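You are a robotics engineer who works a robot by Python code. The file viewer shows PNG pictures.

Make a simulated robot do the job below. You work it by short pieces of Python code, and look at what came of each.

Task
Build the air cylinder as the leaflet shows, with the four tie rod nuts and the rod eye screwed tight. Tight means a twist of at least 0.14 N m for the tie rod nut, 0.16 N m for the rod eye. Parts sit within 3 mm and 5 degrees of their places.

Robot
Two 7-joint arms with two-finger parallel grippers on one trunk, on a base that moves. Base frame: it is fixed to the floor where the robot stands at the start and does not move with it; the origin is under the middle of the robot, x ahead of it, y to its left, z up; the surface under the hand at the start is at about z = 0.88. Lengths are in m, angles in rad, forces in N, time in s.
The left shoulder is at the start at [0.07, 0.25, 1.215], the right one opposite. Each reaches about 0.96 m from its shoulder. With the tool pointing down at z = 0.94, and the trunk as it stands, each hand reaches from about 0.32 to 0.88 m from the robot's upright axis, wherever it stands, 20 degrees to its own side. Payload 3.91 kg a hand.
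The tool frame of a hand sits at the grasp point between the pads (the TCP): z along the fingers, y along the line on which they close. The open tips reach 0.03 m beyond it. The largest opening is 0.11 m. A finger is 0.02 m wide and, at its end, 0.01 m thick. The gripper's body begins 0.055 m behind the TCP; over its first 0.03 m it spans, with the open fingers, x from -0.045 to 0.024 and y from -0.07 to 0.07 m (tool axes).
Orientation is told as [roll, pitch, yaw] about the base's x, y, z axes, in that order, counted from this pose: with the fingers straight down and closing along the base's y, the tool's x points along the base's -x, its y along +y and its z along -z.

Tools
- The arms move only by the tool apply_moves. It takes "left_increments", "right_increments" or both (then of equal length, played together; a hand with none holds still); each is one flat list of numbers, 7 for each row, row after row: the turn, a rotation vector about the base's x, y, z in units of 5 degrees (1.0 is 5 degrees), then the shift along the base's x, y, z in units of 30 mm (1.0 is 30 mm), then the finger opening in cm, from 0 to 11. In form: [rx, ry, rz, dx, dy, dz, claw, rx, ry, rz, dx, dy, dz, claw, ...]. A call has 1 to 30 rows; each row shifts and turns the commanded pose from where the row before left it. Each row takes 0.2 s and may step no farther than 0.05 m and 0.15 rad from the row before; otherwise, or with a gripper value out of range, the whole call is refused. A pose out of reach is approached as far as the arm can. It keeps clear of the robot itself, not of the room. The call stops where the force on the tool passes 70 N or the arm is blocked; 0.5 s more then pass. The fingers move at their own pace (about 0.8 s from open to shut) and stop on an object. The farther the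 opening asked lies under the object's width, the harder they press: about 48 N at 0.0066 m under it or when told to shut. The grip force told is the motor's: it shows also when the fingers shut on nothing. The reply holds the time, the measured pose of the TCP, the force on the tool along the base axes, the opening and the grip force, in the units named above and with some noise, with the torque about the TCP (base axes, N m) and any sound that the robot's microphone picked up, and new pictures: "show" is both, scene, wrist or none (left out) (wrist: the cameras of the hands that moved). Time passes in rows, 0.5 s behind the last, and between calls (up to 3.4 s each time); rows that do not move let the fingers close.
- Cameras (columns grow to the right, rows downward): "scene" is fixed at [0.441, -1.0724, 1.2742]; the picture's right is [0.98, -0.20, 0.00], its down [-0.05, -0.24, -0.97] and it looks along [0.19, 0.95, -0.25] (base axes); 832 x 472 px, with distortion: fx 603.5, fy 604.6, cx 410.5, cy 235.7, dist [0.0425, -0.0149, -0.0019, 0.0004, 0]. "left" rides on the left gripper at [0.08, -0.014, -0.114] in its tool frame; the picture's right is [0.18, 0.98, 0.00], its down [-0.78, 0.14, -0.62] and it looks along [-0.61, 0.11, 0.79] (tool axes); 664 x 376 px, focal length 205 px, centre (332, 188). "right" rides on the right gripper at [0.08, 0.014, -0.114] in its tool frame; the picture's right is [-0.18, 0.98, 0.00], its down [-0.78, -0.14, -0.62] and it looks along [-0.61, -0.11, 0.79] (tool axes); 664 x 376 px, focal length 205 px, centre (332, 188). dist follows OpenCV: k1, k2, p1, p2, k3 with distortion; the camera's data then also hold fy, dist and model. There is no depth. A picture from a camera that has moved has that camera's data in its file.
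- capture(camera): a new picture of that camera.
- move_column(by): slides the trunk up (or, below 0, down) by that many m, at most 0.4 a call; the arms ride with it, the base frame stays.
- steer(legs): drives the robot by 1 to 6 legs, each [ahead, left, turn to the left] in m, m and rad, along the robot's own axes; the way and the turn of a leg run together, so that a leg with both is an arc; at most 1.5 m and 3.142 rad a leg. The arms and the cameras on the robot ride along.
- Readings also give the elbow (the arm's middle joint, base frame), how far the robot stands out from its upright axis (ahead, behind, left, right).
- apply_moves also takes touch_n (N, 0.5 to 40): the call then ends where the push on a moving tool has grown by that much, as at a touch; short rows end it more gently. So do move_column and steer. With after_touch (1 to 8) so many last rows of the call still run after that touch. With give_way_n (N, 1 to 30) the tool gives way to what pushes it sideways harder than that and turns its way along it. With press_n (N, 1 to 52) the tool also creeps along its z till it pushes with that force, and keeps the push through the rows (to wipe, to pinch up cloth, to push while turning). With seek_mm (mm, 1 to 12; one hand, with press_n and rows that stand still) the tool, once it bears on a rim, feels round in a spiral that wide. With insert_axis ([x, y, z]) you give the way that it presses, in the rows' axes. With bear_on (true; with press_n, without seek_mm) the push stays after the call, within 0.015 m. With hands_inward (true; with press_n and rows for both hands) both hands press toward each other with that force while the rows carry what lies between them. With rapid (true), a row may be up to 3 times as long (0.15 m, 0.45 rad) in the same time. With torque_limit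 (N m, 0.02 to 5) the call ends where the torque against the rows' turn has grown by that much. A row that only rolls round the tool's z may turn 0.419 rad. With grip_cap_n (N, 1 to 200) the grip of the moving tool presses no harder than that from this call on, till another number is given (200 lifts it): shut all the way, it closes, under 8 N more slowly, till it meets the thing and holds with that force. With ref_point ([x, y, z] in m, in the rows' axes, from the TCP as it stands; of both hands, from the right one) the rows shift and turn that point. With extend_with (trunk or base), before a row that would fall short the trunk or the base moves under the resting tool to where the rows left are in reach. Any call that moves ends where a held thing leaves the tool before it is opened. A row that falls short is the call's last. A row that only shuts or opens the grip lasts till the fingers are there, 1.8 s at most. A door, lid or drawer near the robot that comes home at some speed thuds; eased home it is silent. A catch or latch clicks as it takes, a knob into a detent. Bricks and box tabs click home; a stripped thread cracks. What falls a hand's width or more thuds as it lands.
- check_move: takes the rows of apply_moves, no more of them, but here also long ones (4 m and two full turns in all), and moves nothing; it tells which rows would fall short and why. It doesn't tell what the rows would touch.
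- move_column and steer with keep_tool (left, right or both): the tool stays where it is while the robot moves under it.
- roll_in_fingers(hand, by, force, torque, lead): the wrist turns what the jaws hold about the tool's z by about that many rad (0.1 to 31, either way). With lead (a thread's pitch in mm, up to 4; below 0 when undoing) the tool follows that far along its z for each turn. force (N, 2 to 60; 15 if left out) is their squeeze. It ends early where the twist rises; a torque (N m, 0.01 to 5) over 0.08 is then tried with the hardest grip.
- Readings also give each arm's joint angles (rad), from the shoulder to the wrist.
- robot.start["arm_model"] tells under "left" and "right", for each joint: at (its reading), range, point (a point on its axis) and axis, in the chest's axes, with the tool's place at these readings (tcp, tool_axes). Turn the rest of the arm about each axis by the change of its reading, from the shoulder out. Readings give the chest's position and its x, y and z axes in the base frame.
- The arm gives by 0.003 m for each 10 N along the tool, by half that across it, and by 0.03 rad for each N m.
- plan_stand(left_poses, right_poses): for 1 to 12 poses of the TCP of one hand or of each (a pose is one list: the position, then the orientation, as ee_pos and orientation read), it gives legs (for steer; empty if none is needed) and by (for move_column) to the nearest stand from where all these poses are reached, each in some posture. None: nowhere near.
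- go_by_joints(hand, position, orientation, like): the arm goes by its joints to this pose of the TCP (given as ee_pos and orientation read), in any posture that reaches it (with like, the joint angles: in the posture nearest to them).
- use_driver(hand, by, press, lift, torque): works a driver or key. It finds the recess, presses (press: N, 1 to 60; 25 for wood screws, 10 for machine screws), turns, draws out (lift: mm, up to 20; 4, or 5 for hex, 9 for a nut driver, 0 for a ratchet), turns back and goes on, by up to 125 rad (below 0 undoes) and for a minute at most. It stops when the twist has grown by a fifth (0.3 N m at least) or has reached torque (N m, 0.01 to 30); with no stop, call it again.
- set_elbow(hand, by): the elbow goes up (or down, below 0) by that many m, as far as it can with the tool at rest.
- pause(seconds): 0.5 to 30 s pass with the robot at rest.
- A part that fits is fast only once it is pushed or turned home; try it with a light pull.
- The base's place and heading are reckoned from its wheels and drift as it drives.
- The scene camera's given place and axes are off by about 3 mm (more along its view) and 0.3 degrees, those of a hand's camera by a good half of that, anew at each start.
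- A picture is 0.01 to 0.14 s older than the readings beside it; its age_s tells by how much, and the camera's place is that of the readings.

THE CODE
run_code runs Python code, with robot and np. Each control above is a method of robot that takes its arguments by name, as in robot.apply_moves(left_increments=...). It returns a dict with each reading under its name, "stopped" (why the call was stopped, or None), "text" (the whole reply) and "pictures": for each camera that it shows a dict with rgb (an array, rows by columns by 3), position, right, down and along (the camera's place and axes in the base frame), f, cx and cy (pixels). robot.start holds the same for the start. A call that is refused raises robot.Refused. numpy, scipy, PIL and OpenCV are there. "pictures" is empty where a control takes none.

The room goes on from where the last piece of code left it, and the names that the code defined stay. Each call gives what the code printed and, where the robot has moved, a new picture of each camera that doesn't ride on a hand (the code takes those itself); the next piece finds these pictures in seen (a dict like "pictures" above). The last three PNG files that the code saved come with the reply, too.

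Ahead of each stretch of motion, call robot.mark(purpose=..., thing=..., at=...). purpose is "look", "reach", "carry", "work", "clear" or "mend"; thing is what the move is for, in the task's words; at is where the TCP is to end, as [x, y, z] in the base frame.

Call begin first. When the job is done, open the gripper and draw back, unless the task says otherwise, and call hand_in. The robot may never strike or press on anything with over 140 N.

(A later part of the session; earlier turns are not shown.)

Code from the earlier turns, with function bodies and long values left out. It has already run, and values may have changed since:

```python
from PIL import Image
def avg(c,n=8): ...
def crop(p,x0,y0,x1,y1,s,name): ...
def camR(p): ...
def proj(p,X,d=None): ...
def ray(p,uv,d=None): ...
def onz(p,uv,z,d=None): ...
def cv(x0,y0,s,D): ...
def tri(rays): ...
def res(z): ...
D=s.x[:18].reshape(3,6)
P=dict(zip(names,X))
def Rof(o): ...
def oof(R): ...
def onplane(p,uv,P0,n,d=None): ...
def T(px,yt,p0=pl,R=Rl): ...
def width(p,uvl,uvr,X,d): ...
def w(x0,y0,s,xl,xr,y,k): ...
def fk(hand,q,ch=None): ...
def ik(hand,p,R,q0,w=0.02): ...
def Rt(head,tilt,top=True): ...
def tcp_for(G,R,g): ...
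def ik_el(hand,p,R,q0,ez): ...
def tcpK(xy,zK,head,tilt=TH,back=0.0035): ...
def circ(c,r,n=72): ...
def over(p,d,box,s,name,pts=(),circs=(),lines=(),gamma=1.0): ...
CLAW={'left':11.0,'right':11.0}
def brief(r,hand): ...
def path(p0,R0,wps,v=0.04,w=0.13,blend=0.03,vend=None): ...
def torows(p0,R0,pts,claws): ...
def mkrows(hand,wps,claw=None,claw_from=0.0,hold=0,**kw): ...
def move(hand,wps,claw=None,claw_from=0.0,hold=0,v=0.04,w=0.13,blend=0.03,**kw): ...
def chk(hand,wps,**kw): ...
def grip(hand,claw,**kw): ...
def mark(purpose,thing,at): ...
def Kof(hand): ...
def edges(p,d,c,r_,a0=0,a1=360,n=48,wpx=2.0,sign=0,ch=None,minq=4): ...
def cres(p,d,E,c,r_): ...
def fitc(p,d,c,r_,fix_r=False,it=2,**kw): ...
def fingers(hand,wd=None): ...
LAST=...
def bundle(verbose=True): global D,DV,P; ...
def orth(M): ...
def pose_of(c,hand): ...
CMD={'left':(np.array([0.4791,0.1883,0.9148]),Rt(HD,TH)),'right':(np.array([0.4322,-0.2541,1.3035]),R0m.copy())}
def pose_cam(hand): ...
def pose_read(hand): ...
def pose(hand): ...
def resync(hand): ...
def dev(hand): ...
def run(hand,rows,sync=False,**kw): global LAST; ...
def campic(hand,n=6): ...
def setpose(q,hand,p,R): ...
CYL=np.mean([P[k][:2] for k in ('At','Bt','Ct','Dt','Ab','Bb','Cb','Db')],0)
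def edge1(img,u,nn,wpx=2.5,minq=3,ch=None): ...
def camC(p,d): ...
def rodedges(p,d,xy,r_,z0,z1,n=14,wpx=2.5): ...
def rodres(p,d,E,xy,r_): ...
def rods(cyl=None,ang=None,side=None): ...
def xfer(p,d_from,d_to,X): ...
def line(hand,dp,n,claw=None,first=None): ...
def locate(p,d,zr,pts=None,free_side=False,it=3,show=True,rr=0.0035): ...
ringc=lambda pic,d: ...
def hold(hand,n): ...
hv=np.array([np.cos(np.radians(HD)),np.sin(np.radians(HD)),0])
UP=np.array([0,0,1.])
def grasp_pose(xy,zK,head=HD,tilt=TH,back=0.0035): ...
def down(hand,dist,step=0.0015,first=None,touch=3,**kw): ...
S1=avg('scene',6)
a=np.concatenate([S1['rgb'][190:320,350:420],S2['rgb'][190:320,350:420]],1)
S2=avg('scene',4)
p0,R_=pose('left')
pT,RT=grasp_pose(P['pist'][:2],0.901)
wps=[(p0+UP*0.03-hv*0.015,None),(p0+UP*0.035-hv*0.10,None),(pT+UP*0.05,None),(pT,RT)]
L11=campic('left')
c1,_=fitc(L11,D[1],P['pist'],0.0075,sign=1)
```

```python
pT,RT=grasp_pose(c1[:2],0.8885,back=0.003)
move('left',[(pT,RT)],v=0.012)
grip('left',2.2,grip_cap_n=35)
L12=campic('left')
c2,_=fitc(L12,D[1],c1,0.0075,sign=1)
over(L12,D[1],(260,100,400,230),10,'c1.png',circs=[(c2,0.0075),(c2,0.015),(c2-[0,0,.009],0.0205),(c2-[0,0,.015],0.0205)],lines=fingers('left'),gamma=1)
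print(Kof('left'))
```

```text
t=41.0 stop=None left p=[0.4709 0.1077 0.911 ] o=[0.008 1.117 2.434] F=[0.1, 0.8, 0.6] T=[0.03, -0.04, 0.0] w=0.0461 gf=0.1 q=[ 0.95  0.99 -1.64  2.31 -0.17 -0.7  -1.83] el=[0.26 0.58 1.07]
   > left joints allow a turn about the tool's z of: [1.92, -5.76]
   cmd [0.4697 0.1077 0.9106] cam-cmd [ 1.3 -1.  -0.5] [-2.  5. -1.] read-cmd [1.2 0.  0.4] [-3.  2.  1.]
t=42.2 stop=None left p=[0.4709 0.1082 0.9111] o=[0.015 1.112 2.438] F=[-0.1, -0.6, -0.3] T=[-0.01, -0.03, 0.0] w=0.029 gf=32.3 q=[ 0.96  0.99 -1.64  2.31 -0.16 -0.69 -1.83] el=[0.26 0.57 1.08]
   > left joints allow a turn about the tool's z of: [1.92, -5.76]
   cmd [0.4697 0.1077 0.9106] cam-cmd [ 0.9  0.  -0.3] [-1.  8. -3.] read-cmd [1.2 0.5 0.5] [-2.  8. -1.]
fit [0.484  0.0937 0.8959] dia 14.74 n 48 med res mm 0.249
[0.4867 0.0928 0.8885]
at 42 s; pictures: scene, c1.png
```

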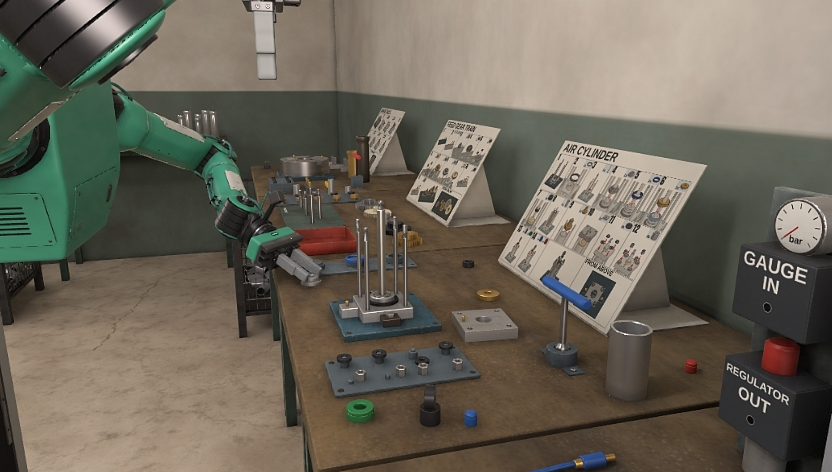

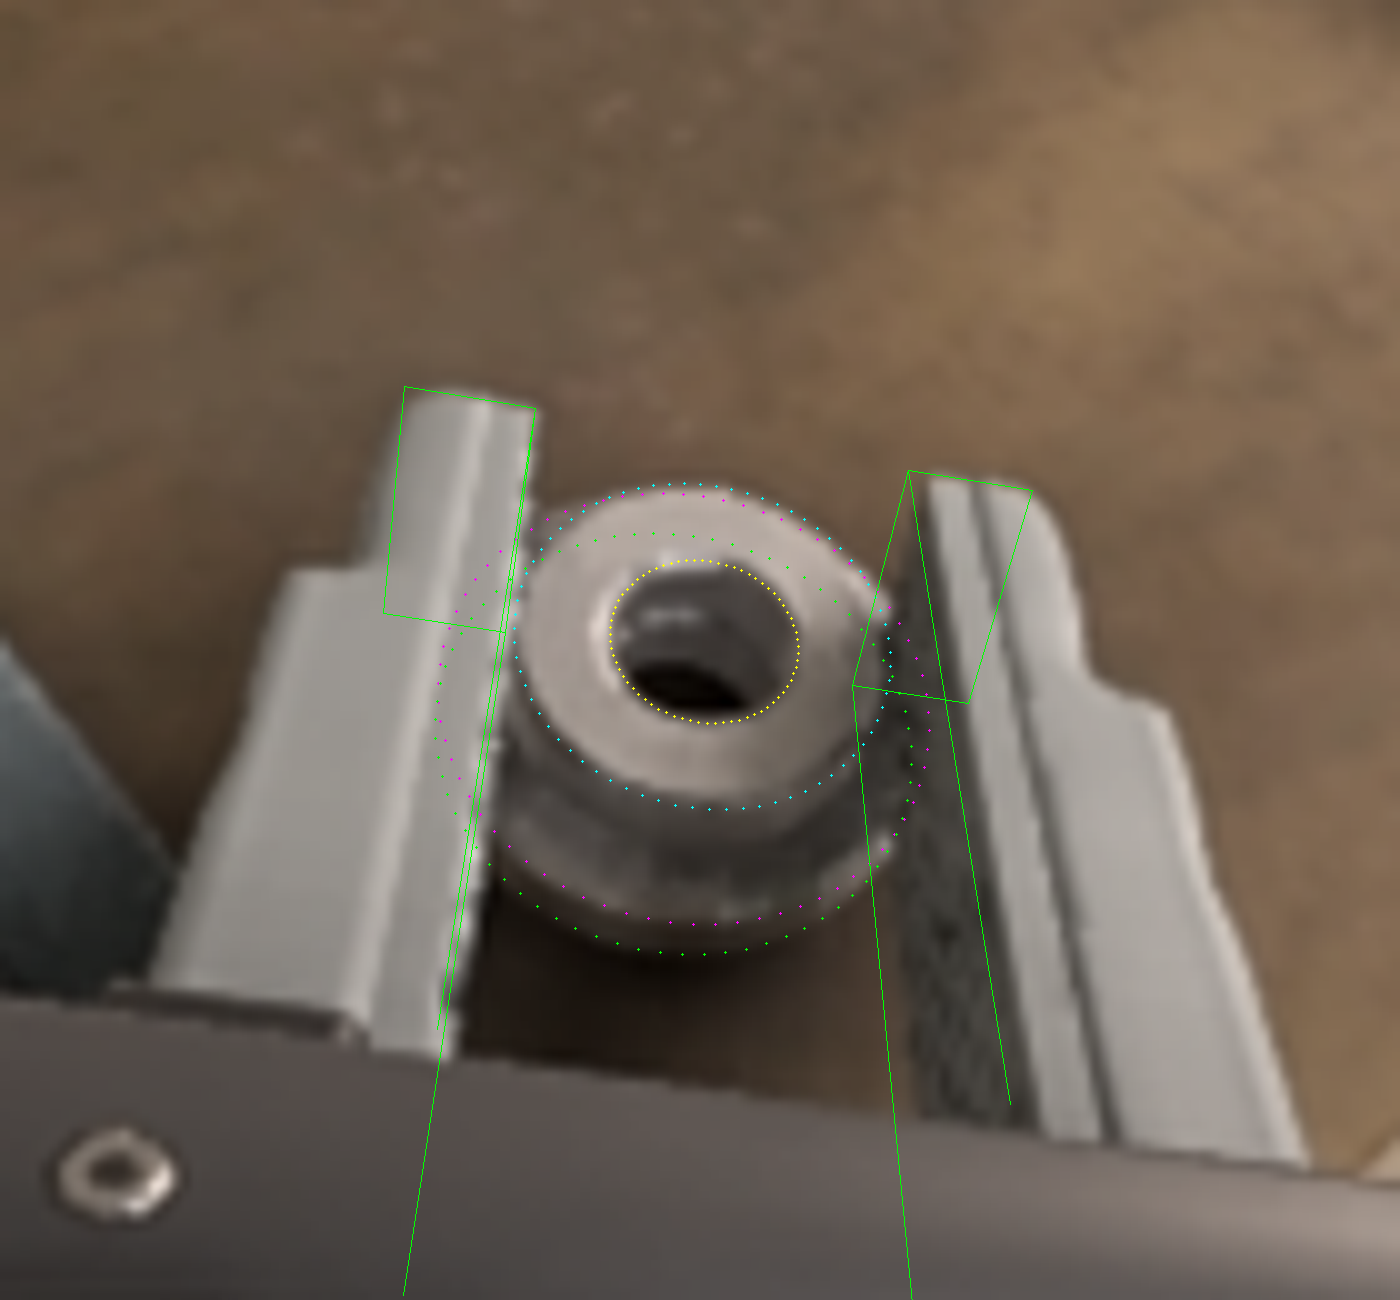

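```python
p0,R_=pose('left'); offP=c2-p0
def over_cyl(off,zbot,thick): return np.r_[CYL,zbot+thick]-off
pT=over_cyl(offP,1.094,0.015)
wps=[(p0+UP*0.05,None),(pT-hv*0.09+UP*0.004,None),(pT,None)]
mark('carry','silver piston',over_cyl(offP,0.9246,0.015))
chk('left',wps)
move('left',wps,v=0.04,hold=1)
L13=campic('left'); S1=avg('scene',6)
p,R=pose('left'); cp=p+offP
over(L13,D[1],(240,100,420,230),8,'c1.png',circs=[(cp,0.0075),(cp,0.015),(np.r_[CYL,1.072],0.007),(np.r_[CYL,1.03],0.007)],pts=[P[k] for k in ('At','Bt','Dt')])
over(S1,D[0],(345,160,425,250),14,'c2.png',circs=[(cp-[0,0,.015],0.0205),(np.r_[CYL,1.072],0.007),(np.r_[CYL,1.084],0.004)],gamma=0.8)
```

```text
12 rows: every row is in reach
t=45.6 stop=None left p=[ 0.5794 -0.1033  1.1247] o=[0.002 1.118 2.428] F=[0.1, 0.2, 0.0] T=[-0.03, 0.02, 0.0] w=0.029 gf=31.7 q=[ 1.48  0.38 -1.49  2.02  0.53 -1.03 -1.97] el=[0.45 0.38 1.18]
   > left joints allow a turn about the tool's z of: [2.793, -3.316]
   cmd [ 0.5802 -0.103   1.1237] cam-cmd [-0.3 -1.  -0. ] [-0.  0. -2.] read-cmd [-0.8 -0.3  1. ] [-1. -0.  0.]
at 46 s; pictures: scene, c1.png, c2.png
```

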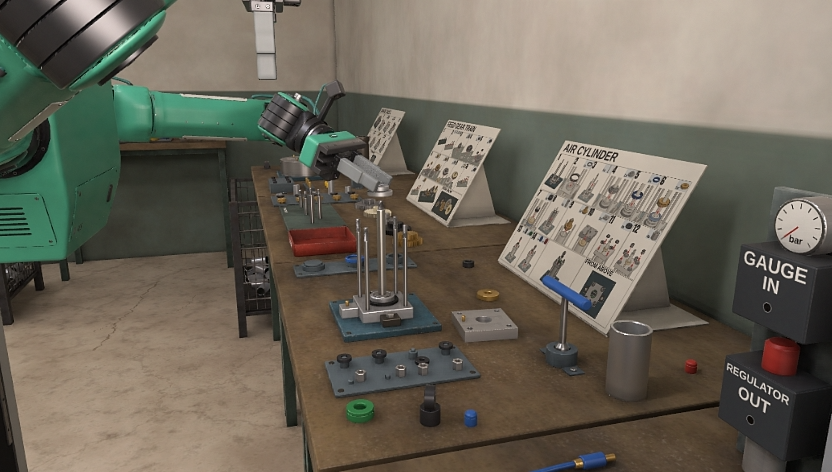

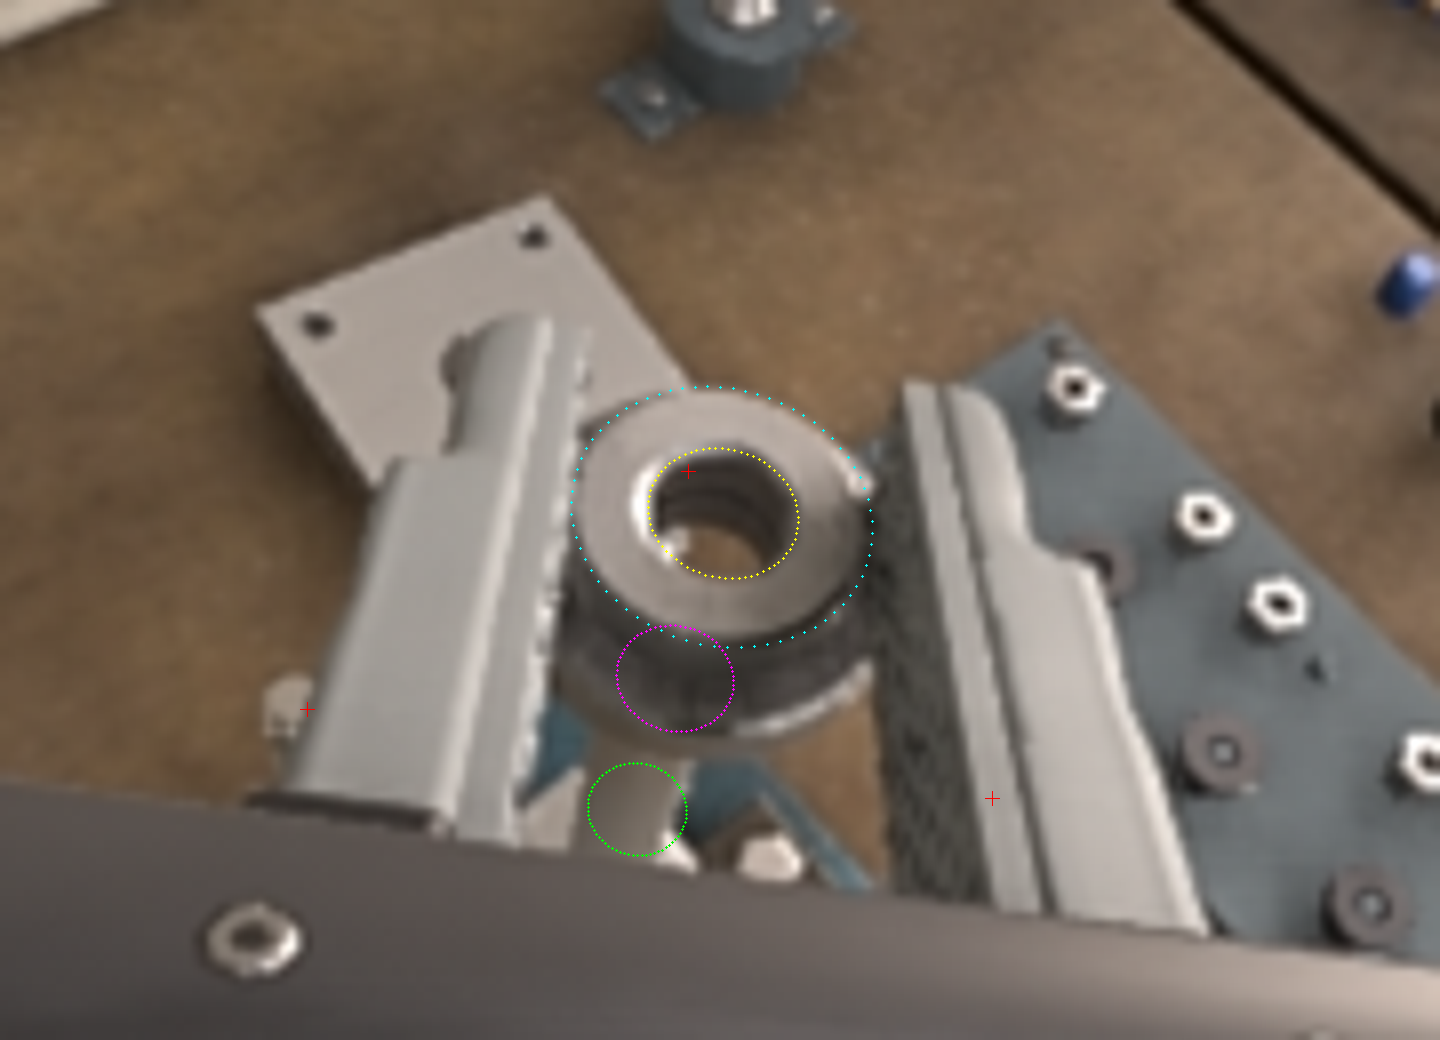

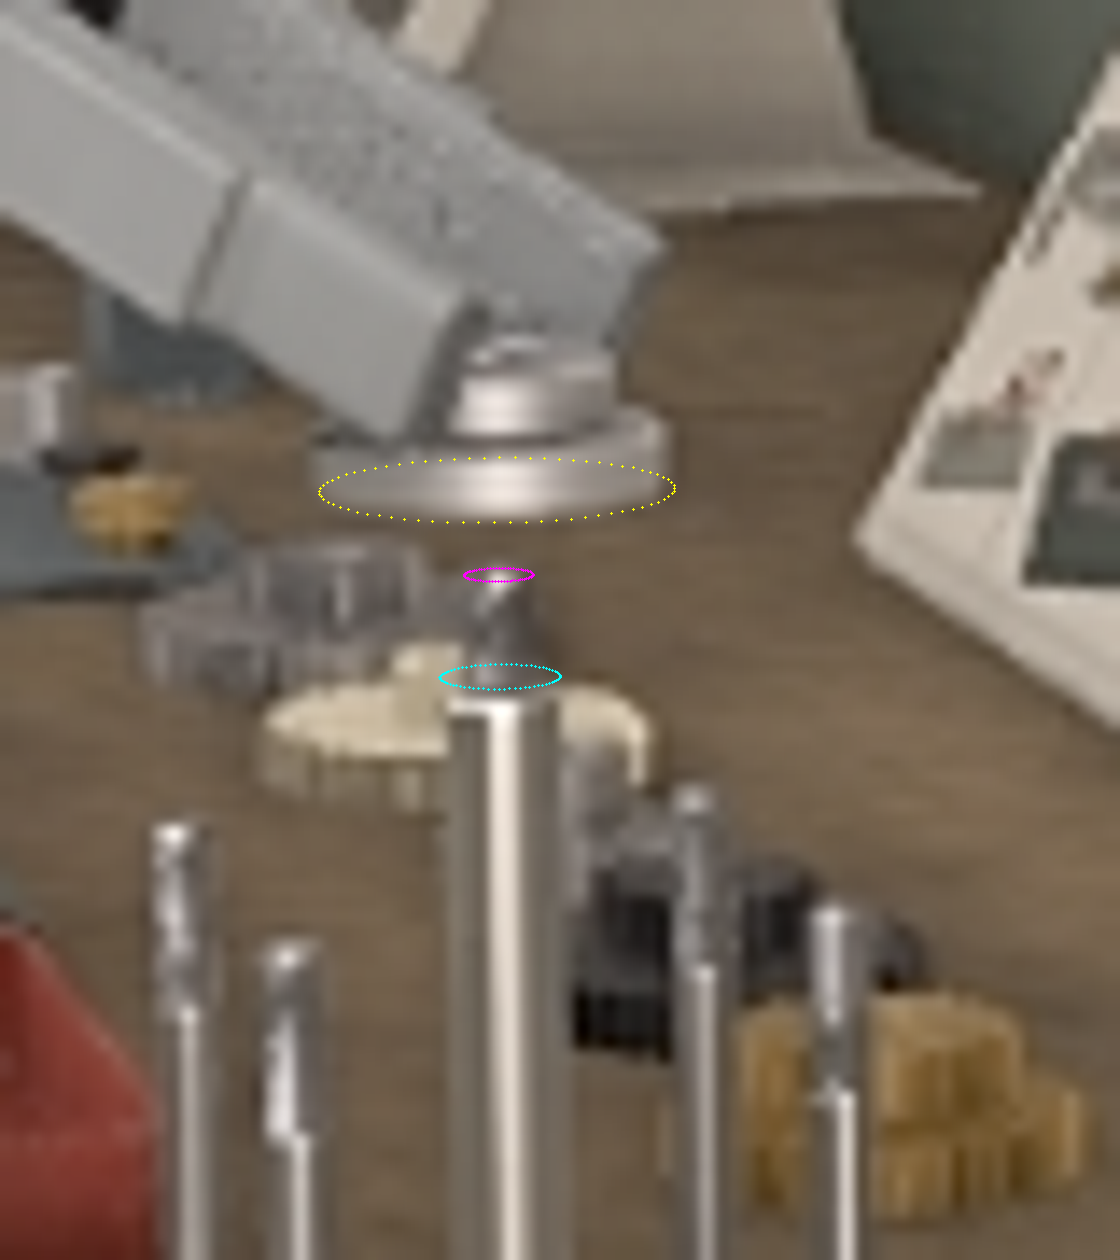

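```python
p,R=pose('left')
run('left',line('left',[0,0,-0.017],4,first=[0.001,0.0006,-0.004]),touch_n=2)
L13=campic('left'); S1=avg('scene',6)
p,R=pose('left'); cp=p+offP
over(L13,D[1],(280,120,380,220),14,'c1.png',circs=[(cp,0.0075),(np.r_[cp[:2],1.084],0.0038),(np.r_[cp[:2],1.03],0.007)])
over(S1,D[0],(345,160,425,250),14,'c2.png',circs=[(cp-[0,0,.015],0.0205),(np.r_[cp[:2],1.06],0.007)],gamma=0.8)
```

```text
t=47.1 stop=None left p=[ 0.5814 -0.1028  1.1024] o=[0.002 1.118 2.426] F=[0.1, -0.3, -0.7] T=[0.02, -0.02, -0.01] w=0.029 gf=32.1 q=[ 1.44  0.38 -1.51  2.01  0.48 -1.01 -1.96] el=[0.45 0.38 1.17]
   > left joints allow a turn about the tool's z of: [2.618, -3.316]
   cmd [ 0.5812 -0.1024  1.1027] cam-cmd [-0.2 -0.7 -0.8] [-0. -1.  0.] read-cmd [ 0.2 -0.4 -0.3] [-1. -0. -2.]
at 47 s; pictures: scene, c1.png, c2.png
```

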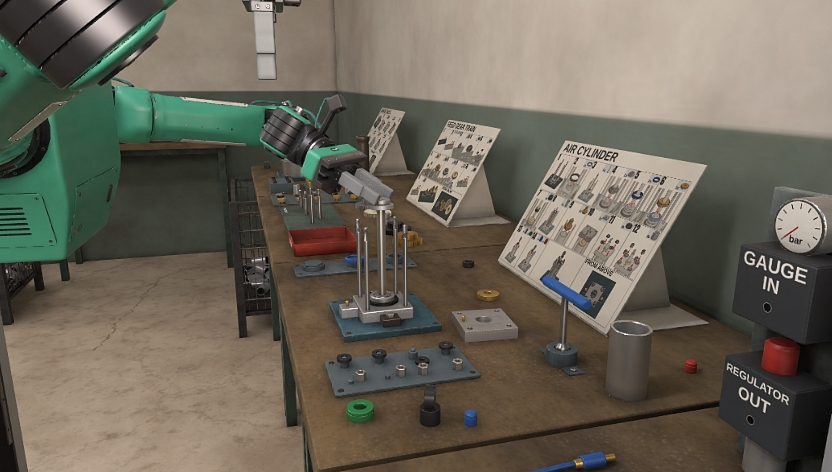

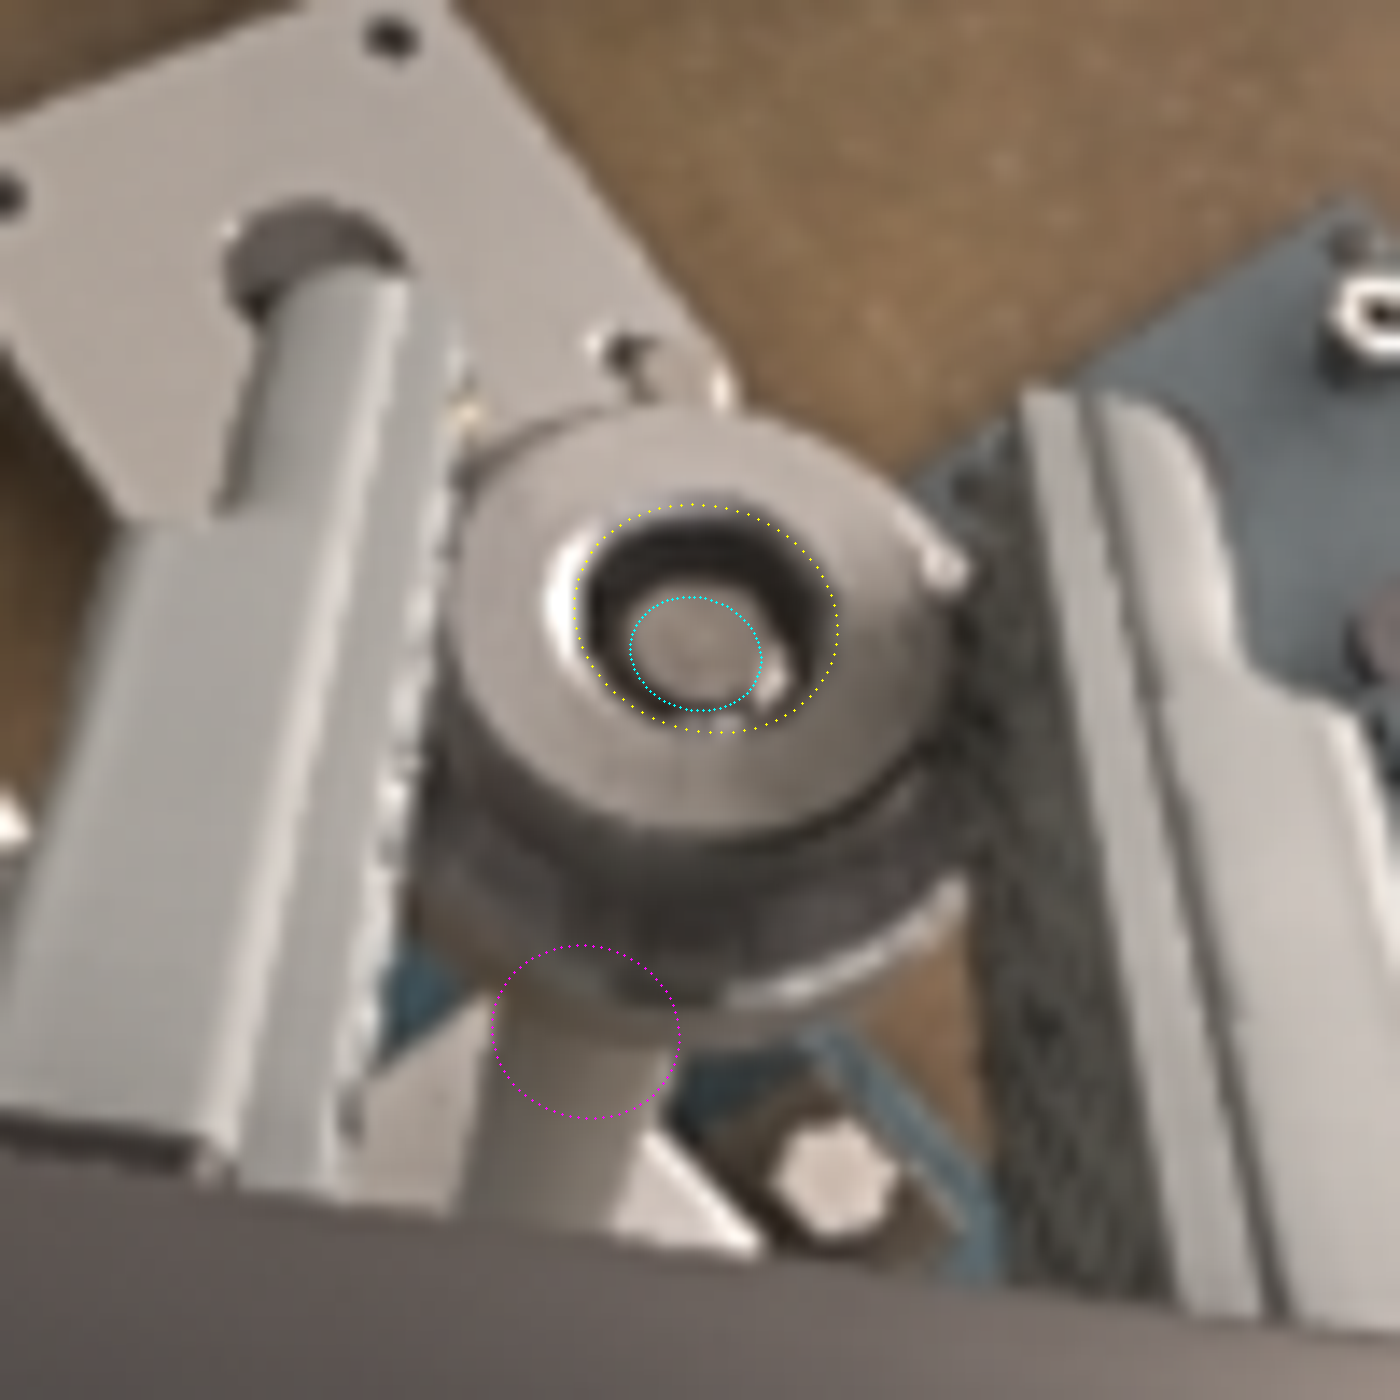

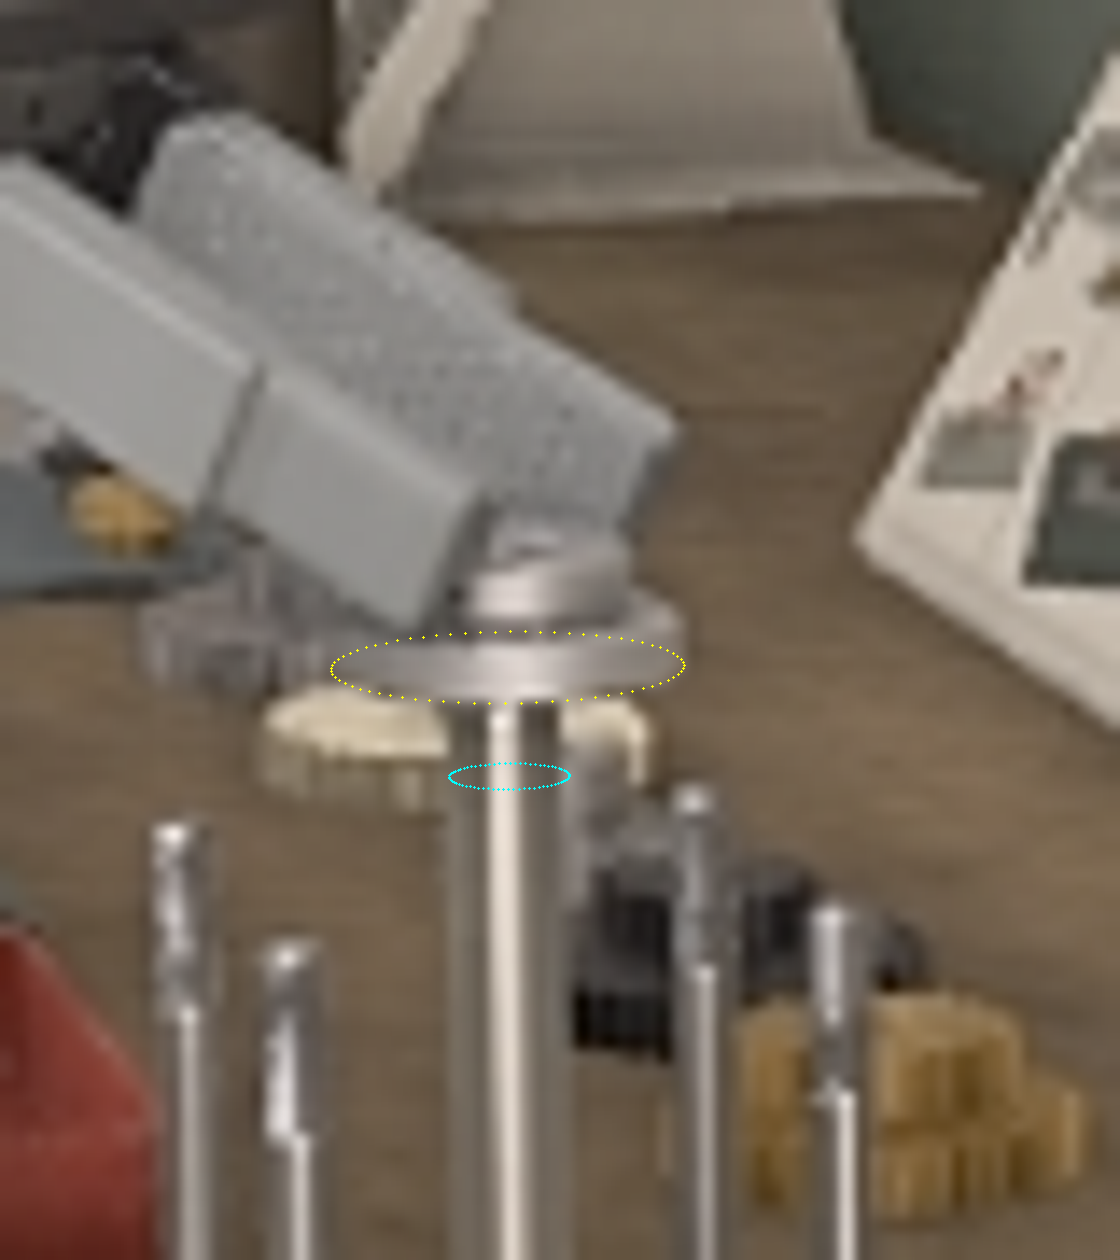

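```python
def slide(hand,dist,first=None,touch=3,slow=0.014,head=0.006):
    p0,R0_=pose(hand); c=CLAW[hand]
    steps=[head/3]*3 if head else []
    mid=dist-slow-(head or 0); n=int(min(20,np.ceil(mid/0.005))) if mid>0 else 0
    steps+=[mid/n]*n if n else []
    steps+=[(slow+min(mid,0))/7]*7
    rows=np.array([[0,0,0,0,0,-s/0.03,c] for s in steps])
    if first is not None: rows[0,3:5]=np.array(first[:2])/0.03
    run(hand,rows,touch_n=touch)
    if LAST['stopped']:
        z=CMD[hand][0][2]; xy=p0[:2]+(np.array(first[:2]) if first is not None else 0); CMD[hand]=(np.r_[xy,z],R0_)
    print('   went down',round((p0[2]-CMD[hand][0][2])*1000,1),'mm; cmd',CMD[hand][0])
slide('left',0.153,first=hv*0.0003,touch=4)
p,R=pose('left'); print('piston bottom',(p+offP)[2]-0.015)
L13=campic('left'); S1=avg('scene',6)
over(L13,D[1],(240,80,420,230),8,'c1.png',gamma=0.8)
crop(S1,330,250,430,340,13,'c2.png')
```

```text
t=54.8 stop=stopped in row 30 (left hand): the force on the tool changed by as much as was asked; the commanded pose now lies on the row's line, as far along as the tool got left p=[ 0.5807 -0.1022  0.9545] o=[0.004 1.116 2.426] F=[-1.2, -0.6, 1.0] T=[-0.01, -0.02, -0.01] w=0.029 gf=31.3 q=[ 1.19  0.38 -1.62  1.9   0.14 -0.88 -1.88] el=[0.42 0.38 1.07]
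   > left joints allow a turn about the tool's z of: [2.443, -3.142]
   > stopped in row 30 (left hand): the force on the tool changed by as much as was asked; the commanded pose now lies on the row's line, as far along as the tool got
   cmd [ 0.5814 -0.1026  0.9497] cam-cmd [-1.9 -0.1  4.7] [ 2.  2. -2.] read-cmd [-0.7  0.4  4.8] [-1.  2. -4.]
   resynced [ 0.5801 -0.1025  0.9545]
   went down 148.3 mm; cmd [ 0.5814 -0.1026  0.9545]
piston bottom 0.9247233642047366
at 55 s; pictures: scene, c1.png, c2.png
```

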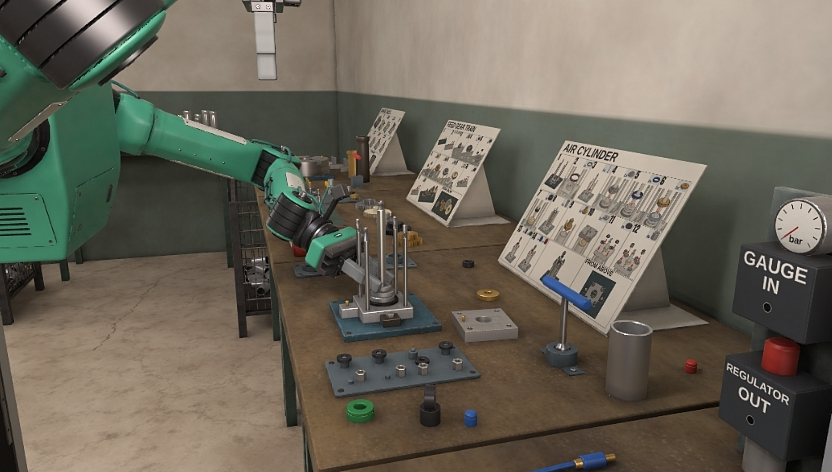

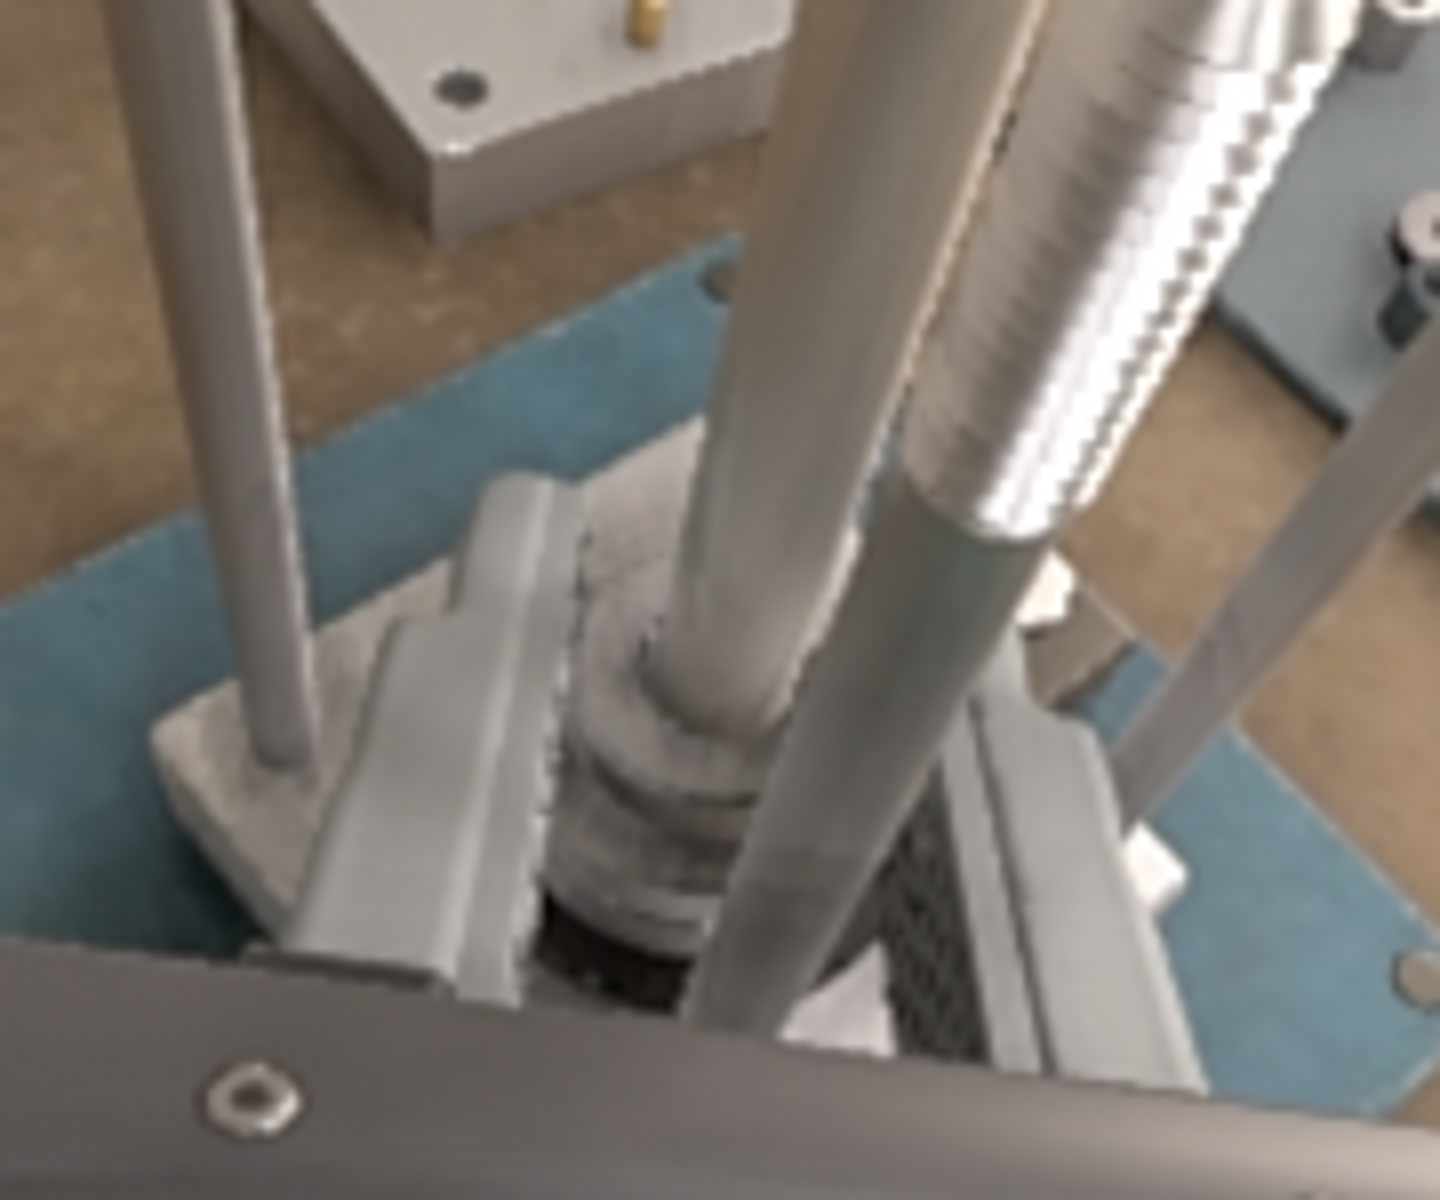

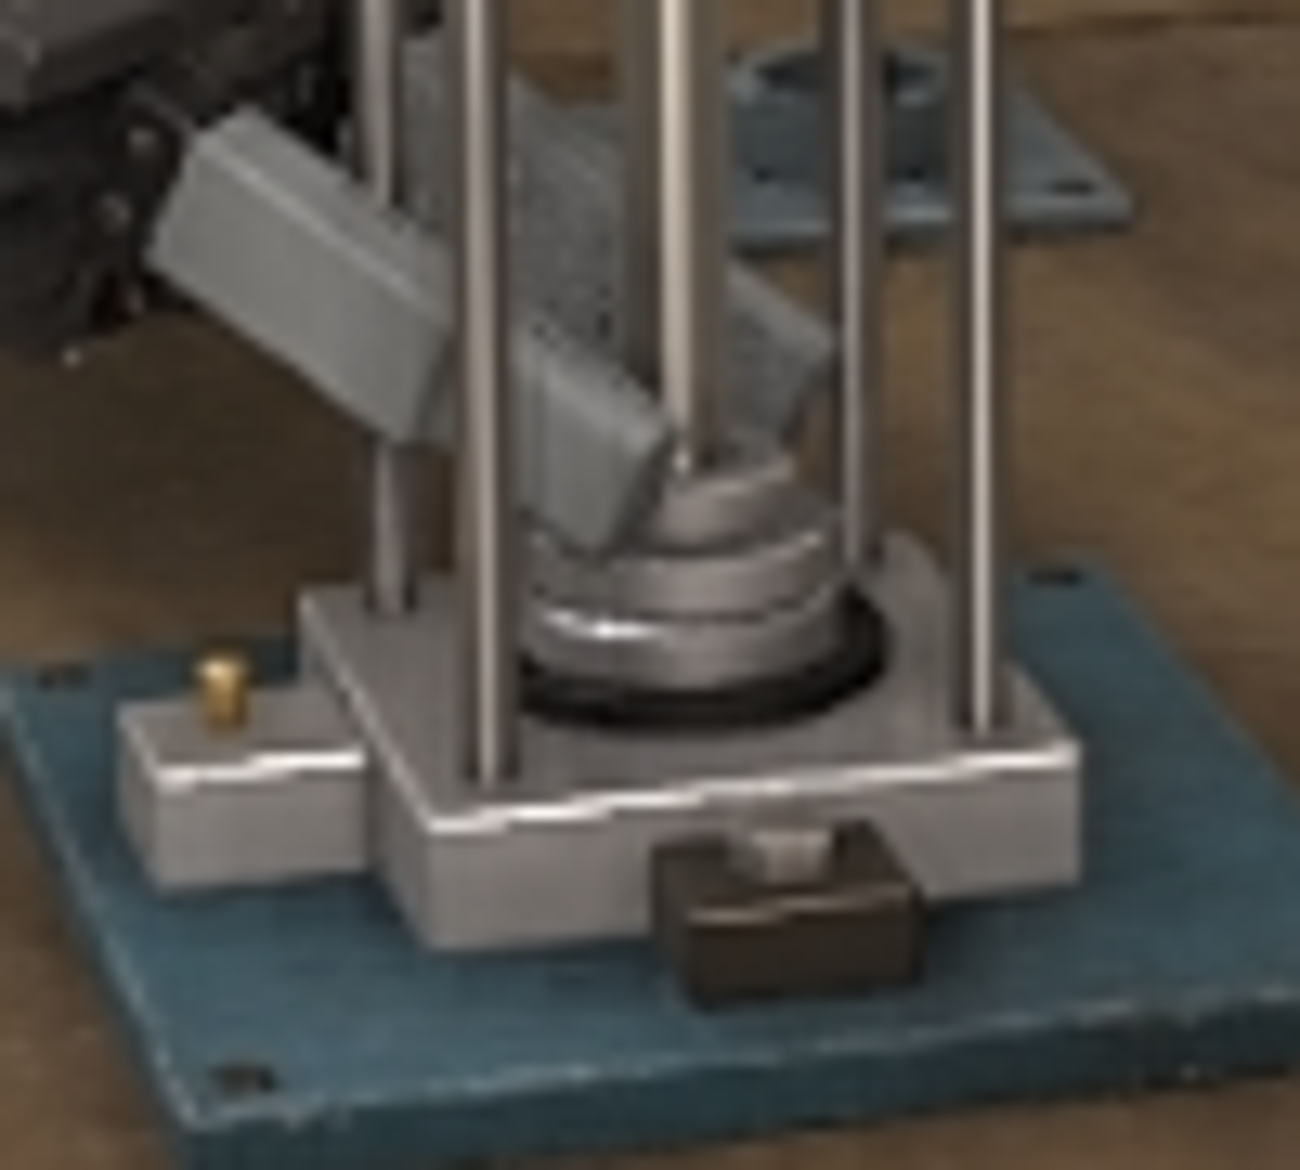

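```python
def leave_cyl(claw,up=0.05):
    p0,_=pose('left'); return [(p0+UP*0.01-hv*0.004,None),(p0-hv*0.085+UP*up,None)]
p0,R_=pose('left')
mark('clear','silver piston',p0-hv*0.085+UP*0.04)
run('left',np.array([[0,0,0,0,0,0,4.0],[0,0,0,0,0,0.002/0.03,4.0]]))
pT,RT=grasp_pose(P['blue'][:2],0.9065)
wps=leave_cyl(4.0,0.035)+[(pT+UP*0.045-hv*0.01,None),(pT,RT)]
mark('reach','blue seal',grasp_pose(P['blue'][:2],0.8955)[0])
chk('left',wps)
move('left',wps,claw=5.6,claw_from=0.45,v=0.035)
L11=campic('left')
BL=[-0.7,-0.3,1.0]
c1,r1=fitc(L11,D[1],P['blue'],0.0207,ch=[0.7,0.3,-1.0],a0=-100,a1=20)
over(L11,D[1],(260,100,400,230),10,'c1.png',circs=[(c1,r1),(c1,0.0155),(c1-[0,0,.006],r1)],lines=fingers('left'),gamma=1)
S1=avg('scene',6);crop(S1,330,250,430,340,13,'c2.png')
```

```text
t=56.1 stop=None left p=[ 0.5809 -0.1009  0.9569] o=[0.003 1.116 2.425] F=[-0.3, -0.5, -0.3] T=[0.03, 0.01, 0.01] w=0.0397 gf=0.1 q=[ 1.19  0.38 -1.62  1.91  0.14 -0.88 -1.89] el=[0.42 0.38 1.07]
   > left joints allow a turn about the tool's z of: [2.443, -3.142]
   cmd [ 0.5814 -0.1026  0.9565] cam-cmd [-0.5  0.5  0.2] [-0.  3. -3.] read-cmd [-0.5  1.7  0.4] [-0.  2. -4.]
12 rows: every row is in reach
t=59.9 stop=None left p=[0.5695 0.1956 0.929 ] o=[0.006 1.118 2.428] F=[0.3, -0.3, 0.3] T=[0.0, -0.01, 0.01] w=0.0557 gf=0.1 q=[ 1.14  1.12 -1.65  2.09  0.11 -0.34 -1.97] el=[0.24 0.6  1.13]
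   > left joints allow a turn about the tool's z of: [2.094, -6.283]
   cmd [0.5696 0.1955 0.9286] cam-cmd [-0.1  0.3 -0.5] [-2.  2. -2.] read-cmd [-0.1  0.1  0.4] [-3.  1. -3.]
fit [0.584  0.1829 0.9029] dia 40.59 n 48 med res mm 0.025
at 60 s; pictures: scene, c1.png, c2.png
```

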